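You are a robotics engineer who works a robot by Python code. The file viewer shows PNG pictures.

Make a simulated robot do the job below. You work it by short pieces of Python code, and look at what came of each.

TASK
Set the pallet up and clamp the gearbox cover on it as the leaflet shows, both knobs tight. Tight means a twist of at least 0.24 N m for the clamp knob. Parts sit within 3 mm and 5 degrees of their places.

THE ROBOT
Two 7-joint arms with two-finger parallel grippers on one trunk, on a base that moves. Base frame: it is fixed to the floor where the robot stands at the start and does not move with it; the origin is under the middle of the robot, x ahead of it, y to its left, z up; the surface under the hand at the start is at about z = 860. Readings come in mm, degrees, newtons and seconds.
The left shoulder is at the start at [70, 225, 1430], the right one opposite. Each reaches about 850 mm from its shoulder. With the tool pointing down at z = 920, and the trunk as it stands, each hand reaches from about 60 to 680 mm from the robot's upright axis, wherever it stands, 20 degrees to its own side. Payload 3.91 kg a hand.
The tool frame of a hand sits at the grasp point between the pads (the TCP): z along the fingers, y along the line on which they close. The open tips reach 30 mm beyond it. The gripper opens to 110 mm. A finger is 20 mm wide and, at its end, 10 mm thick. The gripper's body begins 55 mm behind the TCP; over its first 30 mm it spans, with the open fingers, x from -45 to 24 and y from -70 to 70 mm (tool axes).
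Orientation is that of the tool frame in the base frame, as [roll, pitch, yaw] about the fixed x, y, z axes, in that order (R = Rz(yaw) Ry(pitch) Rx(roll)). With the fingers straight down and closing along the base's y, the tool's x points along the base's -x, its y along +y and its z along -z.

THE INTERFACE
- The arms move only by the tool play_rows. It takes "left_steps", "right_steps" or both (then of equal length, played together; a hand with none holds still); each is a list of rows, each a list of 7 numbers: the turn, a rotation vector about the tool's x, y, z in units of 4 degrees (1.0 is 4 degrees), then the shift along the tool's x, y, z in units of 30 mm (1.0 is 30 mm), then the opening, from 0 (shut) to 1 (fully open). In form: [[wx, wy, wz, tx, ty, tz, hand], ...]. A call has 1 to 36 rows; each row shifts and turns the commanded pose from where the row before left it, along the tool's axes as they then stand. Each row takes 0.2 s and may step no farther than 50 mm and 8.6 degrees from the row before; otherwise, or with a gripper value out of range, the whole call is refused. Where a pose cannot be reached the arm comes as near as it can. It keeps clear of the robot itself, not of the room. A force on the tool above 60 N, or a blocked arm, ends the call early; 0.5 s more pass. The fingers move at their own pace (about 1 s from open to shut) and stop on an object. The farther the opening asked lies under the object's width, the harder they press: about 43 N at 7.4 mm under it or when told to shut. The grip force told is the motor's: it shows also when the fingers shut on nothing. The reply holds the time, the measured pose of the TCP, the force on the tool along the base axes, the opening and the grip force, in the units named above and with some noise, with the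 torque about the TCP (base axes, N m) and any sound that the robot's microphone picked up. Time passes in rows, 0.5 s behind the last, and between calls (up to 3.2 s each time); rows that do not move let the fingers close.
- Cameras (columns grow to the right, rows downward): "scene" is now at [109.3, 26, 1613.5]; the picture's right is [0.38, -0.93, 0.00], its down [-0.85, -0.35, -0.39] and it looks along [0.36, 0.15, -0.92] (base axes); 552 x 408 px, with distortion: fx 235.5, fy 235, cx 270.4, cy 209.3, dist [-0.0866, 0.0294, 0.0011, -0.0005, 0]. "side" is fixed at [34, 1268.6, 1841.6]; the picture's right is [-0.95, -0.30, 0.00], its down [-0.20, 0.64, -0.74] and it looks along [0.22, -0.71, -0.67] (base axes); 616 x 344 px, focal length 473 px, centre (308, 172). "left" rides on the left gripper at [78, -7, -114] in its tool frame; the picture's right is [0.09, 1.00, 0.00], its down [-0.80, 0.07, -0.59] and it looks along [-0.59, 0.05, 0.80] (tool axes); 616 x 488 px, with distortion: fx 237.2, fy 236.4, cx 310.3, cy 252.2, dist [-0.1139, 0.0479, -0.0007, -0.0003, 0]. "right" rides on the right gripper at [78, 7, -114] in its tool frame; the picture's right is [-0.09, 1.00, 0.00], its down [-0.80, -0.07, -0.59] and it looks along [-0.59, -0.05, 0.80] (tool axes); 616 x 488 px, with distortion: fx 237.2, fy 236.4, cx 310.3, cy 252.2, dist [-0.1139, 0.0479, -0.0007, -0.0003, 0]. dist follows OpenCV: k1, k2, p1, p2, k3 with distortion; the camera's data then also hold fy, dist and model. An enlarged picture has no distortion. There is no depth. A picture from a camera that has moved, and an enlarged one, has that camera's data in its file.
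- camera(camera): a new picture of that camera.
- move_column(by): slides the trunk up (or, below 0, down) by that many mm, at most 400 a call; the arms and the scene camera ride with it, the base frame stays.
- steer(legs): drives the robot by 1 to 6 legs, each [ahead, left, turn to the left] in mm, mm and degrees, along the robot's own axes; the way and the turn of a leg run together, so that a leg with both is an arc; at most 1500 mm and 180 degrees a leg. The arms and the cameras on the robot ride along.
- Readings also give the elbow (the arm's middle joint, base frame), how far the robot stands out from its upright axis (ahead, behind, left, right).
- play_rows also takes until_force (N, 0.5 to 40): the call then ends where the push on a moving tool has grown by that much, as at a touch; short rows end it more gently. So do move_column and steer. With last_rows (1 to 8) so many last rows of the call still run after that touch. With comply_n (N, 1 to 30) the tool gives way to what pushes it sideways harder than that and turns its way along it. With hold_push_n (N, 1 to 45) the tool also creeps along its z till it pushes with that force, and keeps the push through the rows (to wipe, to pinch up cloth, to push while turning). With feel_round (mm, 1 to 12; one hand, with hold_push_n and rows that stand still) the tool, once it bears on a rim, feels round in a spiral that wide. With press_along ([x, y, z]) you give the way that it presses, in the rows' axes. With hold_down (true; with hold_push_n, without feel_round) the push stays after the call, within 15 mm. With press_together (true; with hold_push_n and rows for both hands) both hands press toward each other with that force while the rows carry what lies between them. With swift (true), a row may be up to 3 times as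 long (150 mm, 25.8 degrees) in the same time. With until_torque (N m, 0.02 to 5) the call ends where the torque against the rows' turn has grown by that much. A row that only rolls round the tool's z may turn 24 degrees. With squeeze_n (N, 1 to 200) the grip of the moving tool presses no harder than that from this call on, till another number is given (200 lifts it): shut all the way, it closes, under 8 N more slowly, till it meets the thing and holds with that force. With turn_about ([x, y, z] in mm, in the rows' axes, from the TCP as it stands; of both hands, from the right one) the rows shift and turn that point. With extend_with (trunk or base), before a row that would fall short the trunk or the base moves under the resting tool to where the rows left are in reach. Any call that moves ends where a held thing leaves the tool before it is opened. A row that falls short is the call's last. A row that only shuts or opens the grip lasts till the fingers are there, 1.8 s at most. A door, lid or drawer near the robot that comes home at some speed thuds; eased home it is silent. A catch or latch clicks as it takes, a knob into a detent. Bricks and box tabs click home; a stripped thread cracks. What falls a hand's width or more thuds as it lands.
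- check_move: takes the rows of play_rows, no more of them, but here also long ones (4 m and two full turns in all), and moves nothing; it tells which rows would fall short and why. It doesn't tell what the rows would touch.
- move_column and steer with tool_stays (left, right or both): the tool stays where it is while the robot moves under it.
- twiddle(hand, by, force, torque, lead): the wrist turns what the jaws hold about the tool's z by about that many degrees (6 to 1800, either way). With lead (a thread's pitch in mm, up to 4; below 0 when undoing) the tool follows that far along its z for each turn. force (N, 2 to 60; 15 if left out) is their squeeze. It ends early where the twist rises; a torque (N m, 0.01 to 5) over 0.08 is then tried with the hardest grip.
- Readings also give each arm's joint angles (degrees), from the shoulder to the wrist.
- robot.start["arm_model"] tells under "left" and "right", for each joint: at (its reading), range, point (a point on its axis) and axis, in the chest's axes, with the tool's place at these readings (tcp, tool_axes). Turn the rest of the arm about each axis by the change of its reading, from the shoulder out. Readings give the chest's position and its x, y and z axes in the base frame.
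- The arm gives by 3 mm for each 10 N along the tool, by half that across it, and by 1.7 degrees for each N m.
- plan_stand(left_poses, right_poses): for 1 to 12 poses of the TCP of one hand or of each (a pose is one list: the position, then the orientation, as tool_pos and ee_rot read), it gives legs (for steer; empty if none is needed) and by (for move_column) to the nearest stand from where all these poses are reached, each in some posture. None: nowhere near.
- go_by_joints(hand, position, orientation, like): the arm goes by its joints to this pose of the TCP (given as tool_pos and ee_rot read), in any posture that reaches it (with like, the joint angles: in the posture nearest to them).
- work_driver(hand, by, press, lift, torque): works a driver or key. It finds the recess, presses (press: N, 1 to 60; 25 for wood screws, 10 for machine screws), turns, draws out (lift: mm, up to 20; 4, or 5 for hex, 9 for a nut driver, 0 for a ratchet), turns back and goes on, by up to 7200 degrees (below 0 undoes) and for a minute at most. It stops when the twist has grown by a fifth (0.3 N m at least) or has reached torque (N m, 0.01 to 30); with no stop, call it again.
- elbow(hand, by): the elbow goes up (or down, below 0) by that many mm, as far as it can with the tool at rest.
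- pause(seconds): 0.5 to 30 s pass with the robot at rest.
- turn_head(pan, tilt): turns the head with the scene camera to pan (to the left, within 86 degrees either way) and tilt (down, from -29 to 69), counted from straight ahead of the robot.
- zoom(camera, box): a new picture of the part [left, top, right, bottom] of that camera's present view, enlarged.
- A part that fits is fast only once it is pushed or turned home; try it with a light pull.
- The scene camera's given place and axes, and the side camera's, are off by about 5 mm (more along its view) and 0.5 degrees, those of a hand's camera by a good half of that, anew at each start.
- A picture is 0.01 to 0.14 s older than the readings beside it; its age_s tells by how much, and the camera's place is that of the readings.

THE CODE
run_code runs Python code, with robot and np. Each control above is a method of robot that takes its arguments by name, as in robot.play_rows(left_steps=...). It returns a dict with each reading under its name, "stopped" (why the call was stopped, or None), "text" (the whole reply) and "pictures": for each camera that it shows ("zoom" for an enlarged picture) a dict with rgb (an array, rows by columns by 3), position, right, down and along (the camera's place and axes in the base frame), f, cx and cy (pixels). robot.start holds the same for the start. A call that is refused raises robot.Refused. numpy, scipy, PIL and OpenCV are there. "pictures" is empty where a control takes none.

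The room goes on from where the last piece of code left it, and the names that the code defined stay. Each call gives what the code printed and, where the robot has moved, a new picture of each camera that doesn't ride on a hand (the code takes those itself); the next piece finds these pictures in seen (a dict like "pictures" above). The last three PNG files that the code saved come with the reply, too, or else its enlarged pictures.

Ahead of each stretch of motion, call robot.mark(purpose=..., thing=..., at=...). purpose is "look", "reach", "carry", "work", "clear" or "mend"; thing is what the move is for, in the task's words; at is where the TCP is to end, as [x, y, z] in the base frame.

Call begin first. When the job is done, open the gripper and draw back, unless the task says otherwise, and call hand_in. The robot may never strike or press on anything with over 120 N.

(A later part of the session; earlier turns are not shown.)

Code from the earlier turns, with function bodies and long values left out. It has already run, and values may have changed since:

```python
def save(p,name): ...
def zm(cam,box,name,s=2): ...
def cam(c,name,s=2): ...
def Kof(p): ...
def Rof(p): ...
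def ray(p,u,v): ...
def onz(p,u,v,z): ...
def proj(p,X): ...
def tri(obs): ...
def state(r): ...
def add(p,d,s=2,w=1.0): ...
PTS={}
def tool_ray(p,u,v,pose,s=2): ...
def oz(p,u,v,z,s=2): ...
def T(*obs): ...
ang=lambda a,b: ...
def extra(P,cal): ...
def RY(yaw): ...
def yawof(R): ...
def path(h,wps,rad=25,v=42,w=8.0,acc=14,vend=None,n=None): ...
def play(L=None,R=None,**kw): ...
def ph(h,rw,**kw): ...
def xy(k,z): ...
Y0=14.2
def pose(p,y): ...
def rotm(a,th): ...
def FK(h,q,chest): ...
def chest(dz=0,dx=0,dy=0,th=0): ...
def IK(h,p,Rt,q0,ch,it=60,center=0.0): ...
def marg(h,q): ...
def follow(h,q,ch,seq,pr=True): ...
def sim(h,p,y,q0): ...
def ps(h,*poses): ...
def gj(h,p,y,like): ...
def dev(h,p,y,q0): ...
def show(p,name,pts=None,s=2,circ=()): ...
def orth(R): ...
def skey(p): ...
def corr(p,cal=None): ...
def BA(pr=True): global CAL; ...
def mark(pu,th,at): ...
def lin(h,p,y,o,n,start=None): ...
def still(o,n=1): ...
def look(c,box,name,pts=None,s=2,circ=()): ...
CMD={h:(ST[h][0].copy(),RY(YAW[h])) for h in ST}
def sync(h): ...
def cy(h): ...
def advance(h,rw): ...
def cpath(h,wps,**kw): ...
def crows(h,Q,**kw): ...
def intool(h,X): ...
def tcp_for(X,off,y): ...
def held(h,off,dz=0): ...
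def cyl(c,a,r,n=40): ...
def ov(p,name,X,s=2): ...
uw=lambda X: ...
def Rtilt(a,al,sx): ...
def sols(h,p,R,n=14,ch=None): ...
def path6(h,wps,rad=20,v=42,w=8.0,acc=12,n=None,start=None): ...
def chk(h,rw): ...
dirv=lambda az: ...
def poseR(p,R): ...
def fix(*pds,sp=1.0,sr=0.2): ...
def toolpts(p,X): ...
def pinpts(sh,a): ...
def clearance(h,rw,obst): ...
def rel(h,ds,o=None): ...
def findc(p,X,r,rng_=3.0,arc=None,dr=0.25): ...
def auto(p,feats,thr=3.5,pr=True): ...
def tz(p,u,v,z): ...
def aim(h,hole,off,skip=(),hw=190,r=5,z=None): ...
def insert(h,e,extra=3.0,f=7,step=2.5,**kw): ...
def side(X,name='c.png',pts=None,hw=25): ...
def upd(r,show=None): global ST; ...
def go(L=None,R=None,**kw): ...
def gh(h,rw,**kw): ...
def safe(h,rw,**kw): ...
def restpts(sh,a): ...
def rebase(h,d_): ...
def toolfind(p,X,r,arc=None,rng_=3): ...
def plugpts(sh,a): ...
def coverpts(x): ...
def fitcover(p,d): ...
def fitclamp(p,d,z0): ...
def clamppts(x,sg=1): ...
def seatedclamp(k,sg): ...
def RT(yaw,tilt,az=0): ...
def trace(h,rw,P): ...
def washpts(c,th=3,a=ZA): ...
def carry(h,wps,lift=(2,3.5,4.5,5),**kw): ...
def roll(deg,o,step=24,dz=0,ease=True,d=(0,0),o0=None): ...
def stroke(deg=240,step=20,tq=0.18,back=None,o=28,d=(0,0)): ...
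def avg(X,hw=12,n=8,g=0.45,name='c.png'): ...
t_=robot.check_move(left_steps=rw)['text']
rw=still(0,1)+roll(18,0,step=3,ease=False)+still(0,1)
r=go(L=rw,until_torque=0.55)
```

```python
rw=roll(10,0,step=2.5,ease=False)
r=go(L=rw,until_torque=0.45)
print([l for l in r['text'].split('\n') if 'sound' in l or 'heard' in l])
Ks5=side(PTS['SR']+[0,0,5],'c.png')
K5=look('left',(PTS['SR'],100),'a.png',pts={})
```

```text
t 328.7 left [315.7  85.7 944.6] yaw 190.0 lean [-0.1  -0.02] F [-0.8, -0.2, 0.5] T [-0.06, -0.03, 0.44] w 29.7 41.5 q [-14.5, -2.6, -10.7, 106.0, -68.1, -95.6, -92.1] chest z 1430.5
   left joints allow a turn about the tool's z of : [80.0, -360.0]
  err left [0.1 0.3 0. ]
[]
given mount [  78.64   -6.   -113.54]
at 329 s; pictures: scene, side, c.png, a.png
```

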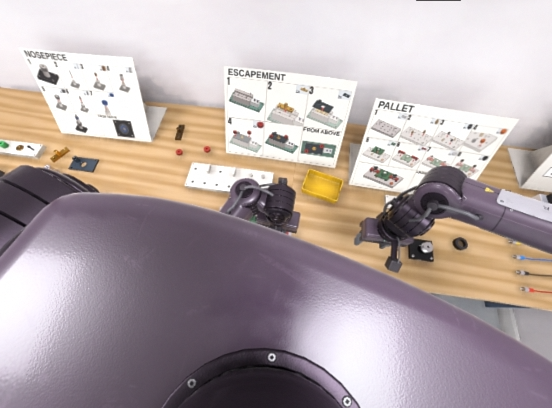

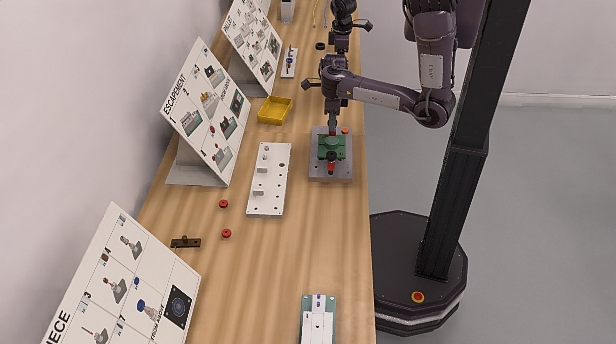

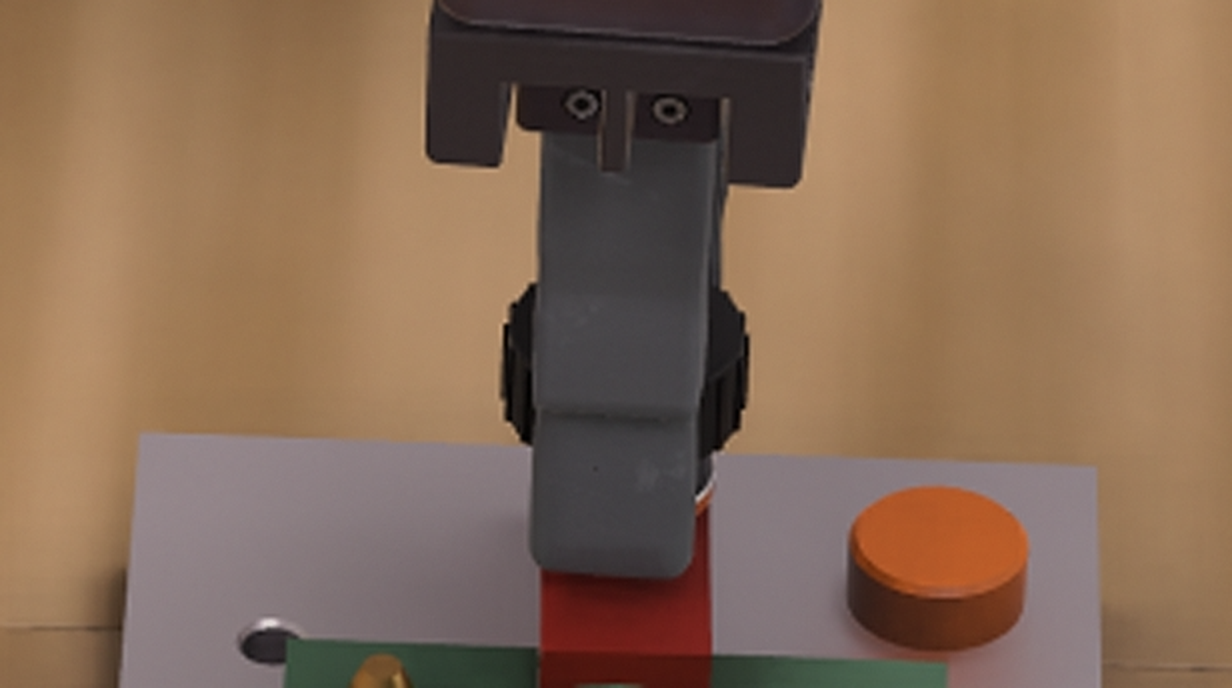

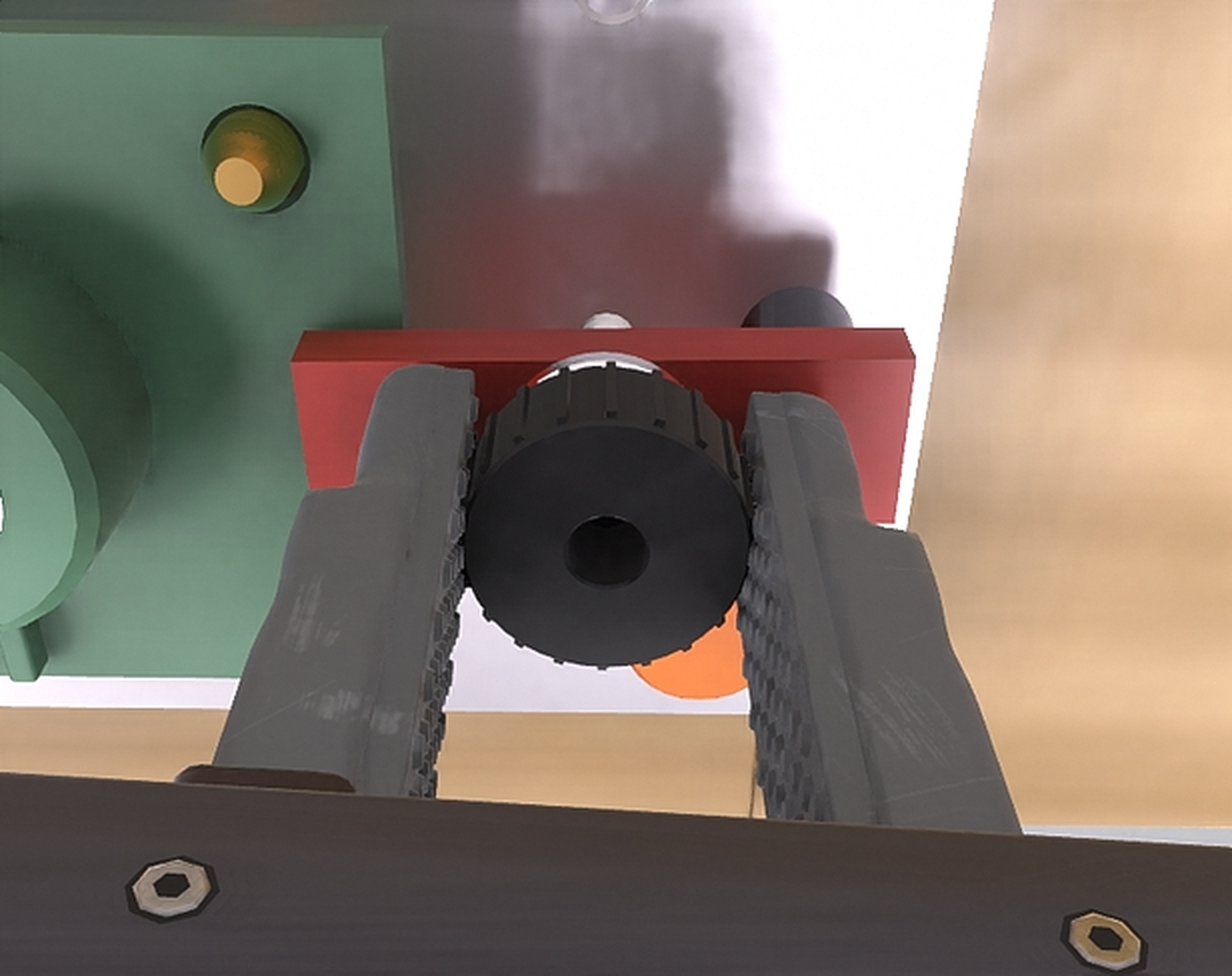

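```python
t=CMD['left'][0].copy(); R_=CMD['left'][1].copy()
end=[t[0]+25,t[1],1045]
mark('clear','clamp knob',end)
r=go(L=still(46,1))
rw=path6('left',[([t[0],t[1],990],R_,50),(end,R_,60)],rad=[20])
r=safe('left',rw)
F1=side(np.array([296,162,905.]),'c.png',hw=62)
F2=look('left',(np.array([296,162,900.]),190),'a.png',pts={})
F3=look('scene',[340,90,530,215],'b.png',pts={})
```

```text
t 329.4 left [315.   85.1 944.2] yaw 189.2 lean [-0.08 -0.11] F [0.6, 0.3, -0.7] T [0.0, 0.03, 0.0] w 46.0 0.0 q [-14.5, -3.0, -10.5, 106.0, -68.5, -95.8, -93.0] chest z 1430.5
   left_mean force : [-0.26, 0.09, -1.63]
   right_mean force : [0.38, -0.1, 0.08]
   left joints allow a turn about the tool's z of : [80.0, -360.0]
  err left [-0.6 -0.3 -0.4]
6 every row is in reach [ 78.84 126.14   0.  ]
t 331.9 left [ 339.5   84.5 1047.2] yaw 189.1 lean [-0.07 -0.21] F [-0.2, 0.7, -0.1] T [0.0, -0.01, 0.0] w 59.0 0.0 q [-14.7, -4.8, -17.3, 121.8, -25.0, -110.7, -131.7] chest z 1429.9
   left joints allow a turn about the tool's z of : [20.0, -100.0]
  err left [-1.1 -0.9  2.2]
given mount [  78.06   -7.02 -113.36]
at 332 s; pictures: scene, side, c.png, a.png, b.png
```

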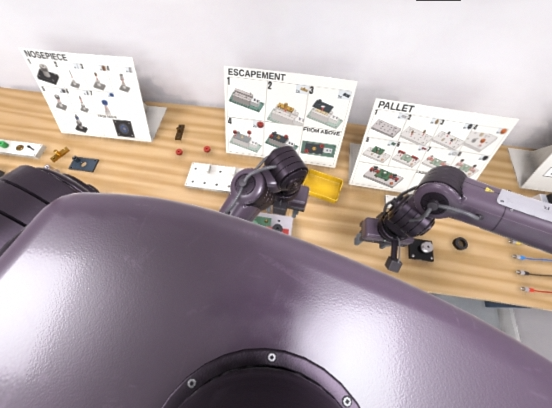

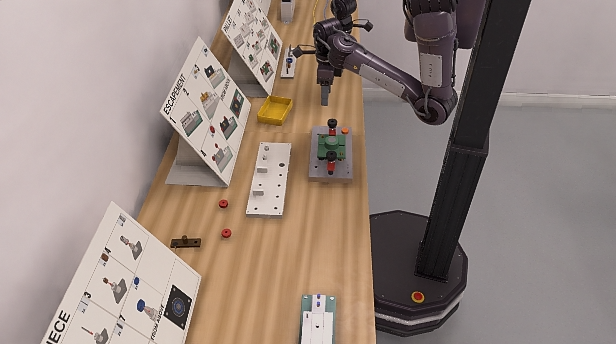

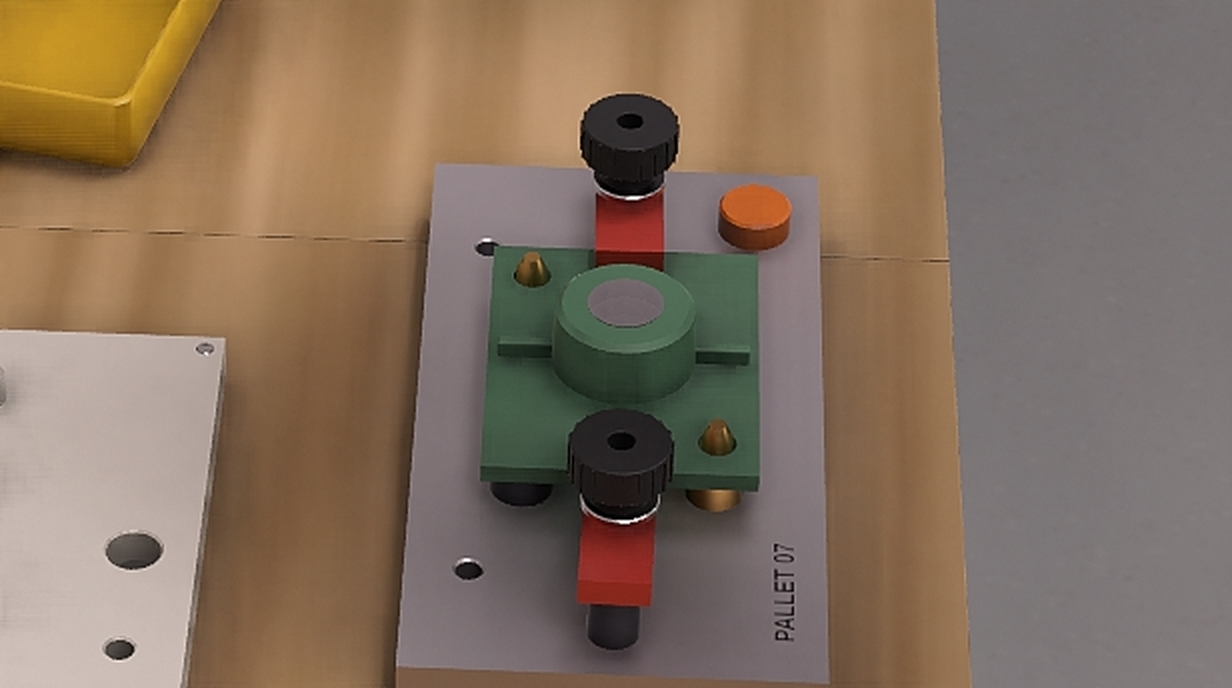

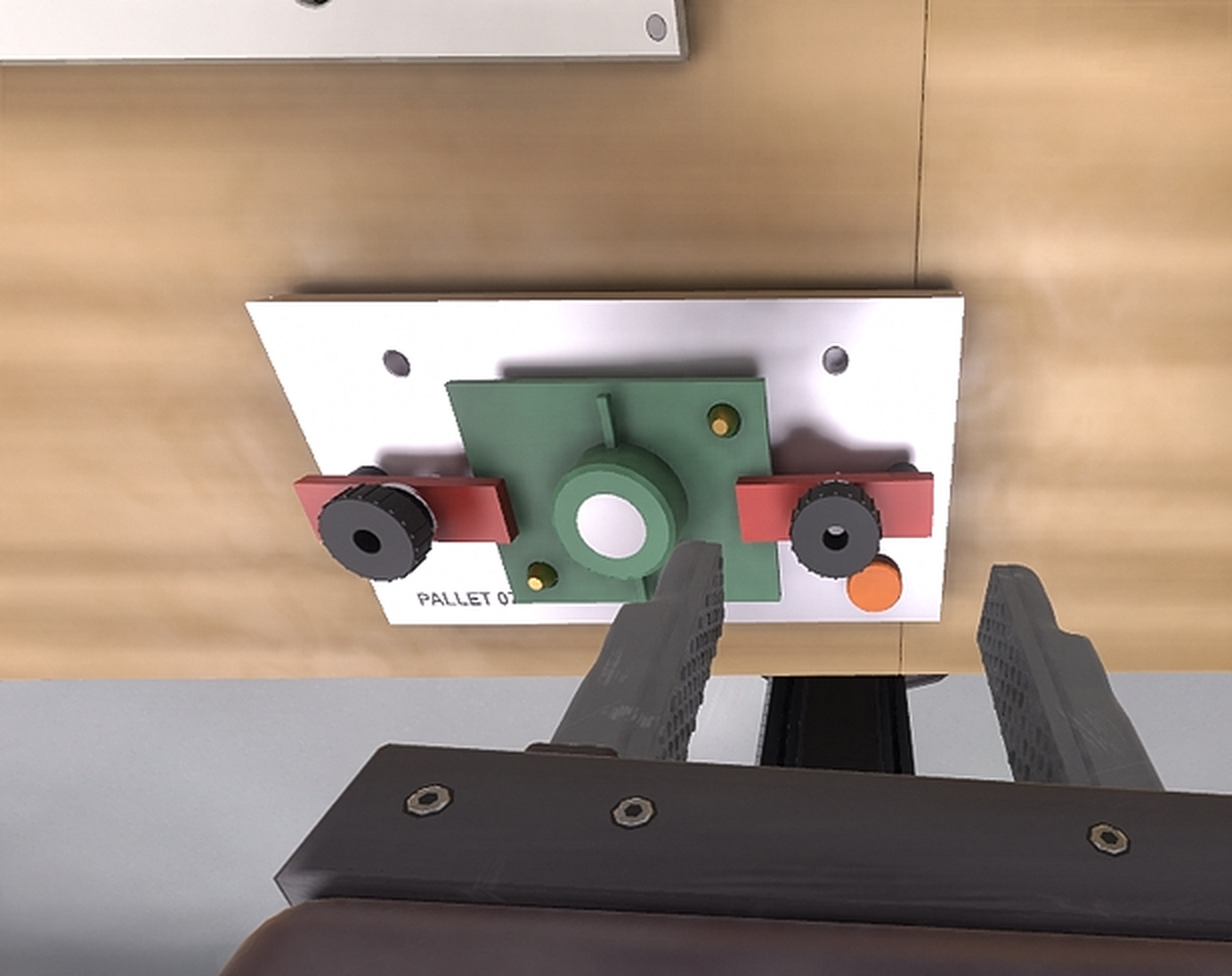

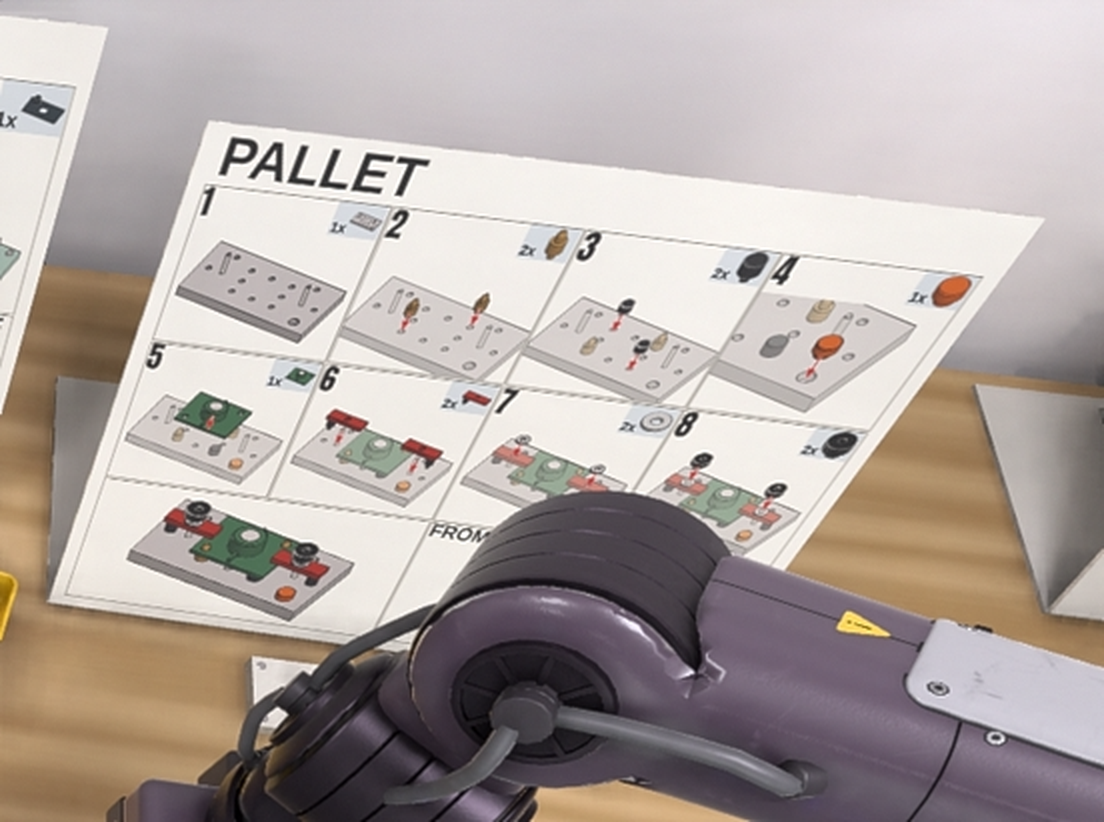

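```python
tt,RR=fix((F2,{'OR':(835,360),'OL':(396,363),'cFR':(964,296),'cNR':(939,621),'cFL':(245,302),'cNL':(389,624)}))
for n,a,b in (('SL',(367,541),(621,441)),('SR',(834,538),(630,121))):
    X,res=T((F2,*a),(F1,*b)); print(n,X,X[:2]-PTS[n][:2],res)
for n,a,b in (('L',(293,484),(497,484)),('R',(737,485),(934,481))):
    d=oz(F2,*b,909.1)-oz(F2,*a,909.1); print(n,np.linalg.norm(d),np.degrees(np.arctan2(d[1],d[0]))+90-Y0)
d=oz(F2,764,382,903)-oz(F2,445,385,903); print('cover',np.degrees(np.arctan2(d[1],d[0]))+90-Y0)
A=avg(PTS['SR']+[0,0,-5])
```

```text
bias [ 0.62  0.41 -0.34  0.09 -0.14 -0.04] res px [ 0.32  0.42  0.09 -0.12 -0.46  0.35  0.13 -1.02 -0.73 -0.32  0.67 -0.17]
SL [276.54 239.34 934.5 ] [ 0.35 -0.31] [0.27, 0.27]
SR [315.76  85.33 934.77] [-0.    0.83] [0.25, 0.25]
L 73.31345003662861 -0.320643451631593
R 71.13306124754688 0.8689271449754905
cover 0.21871494668180347
at 332 s; pictures: c.png
```

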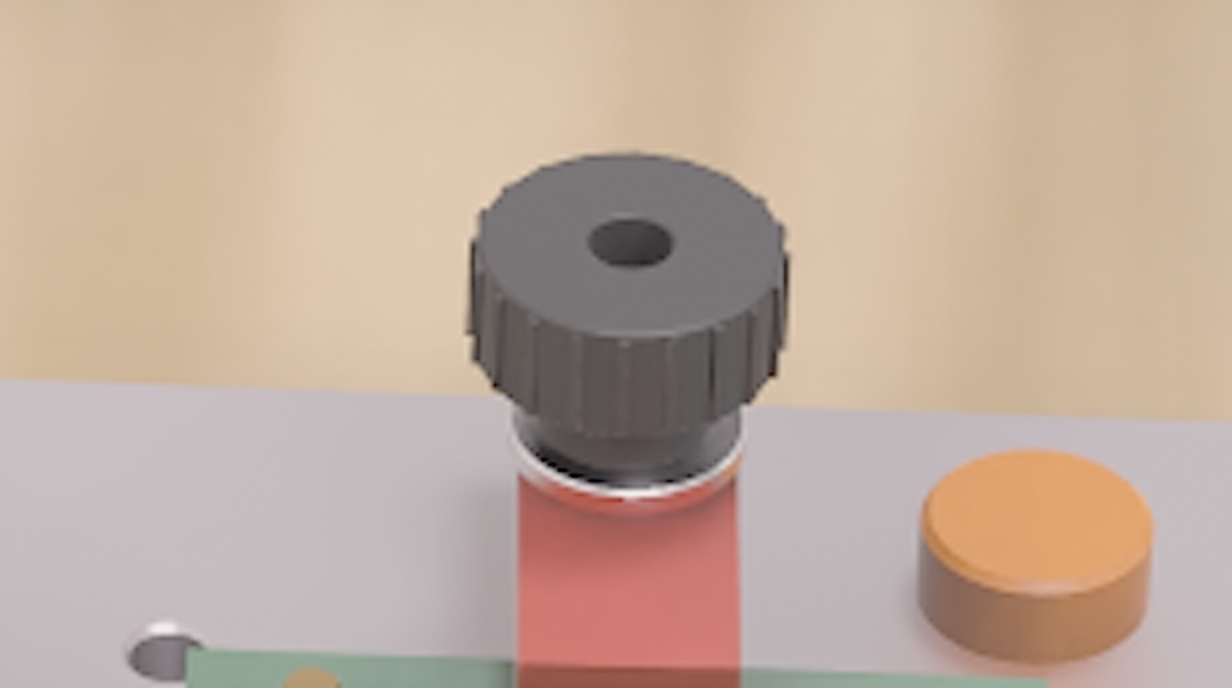

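Request:
hand_in()

```text
Handed in.
```

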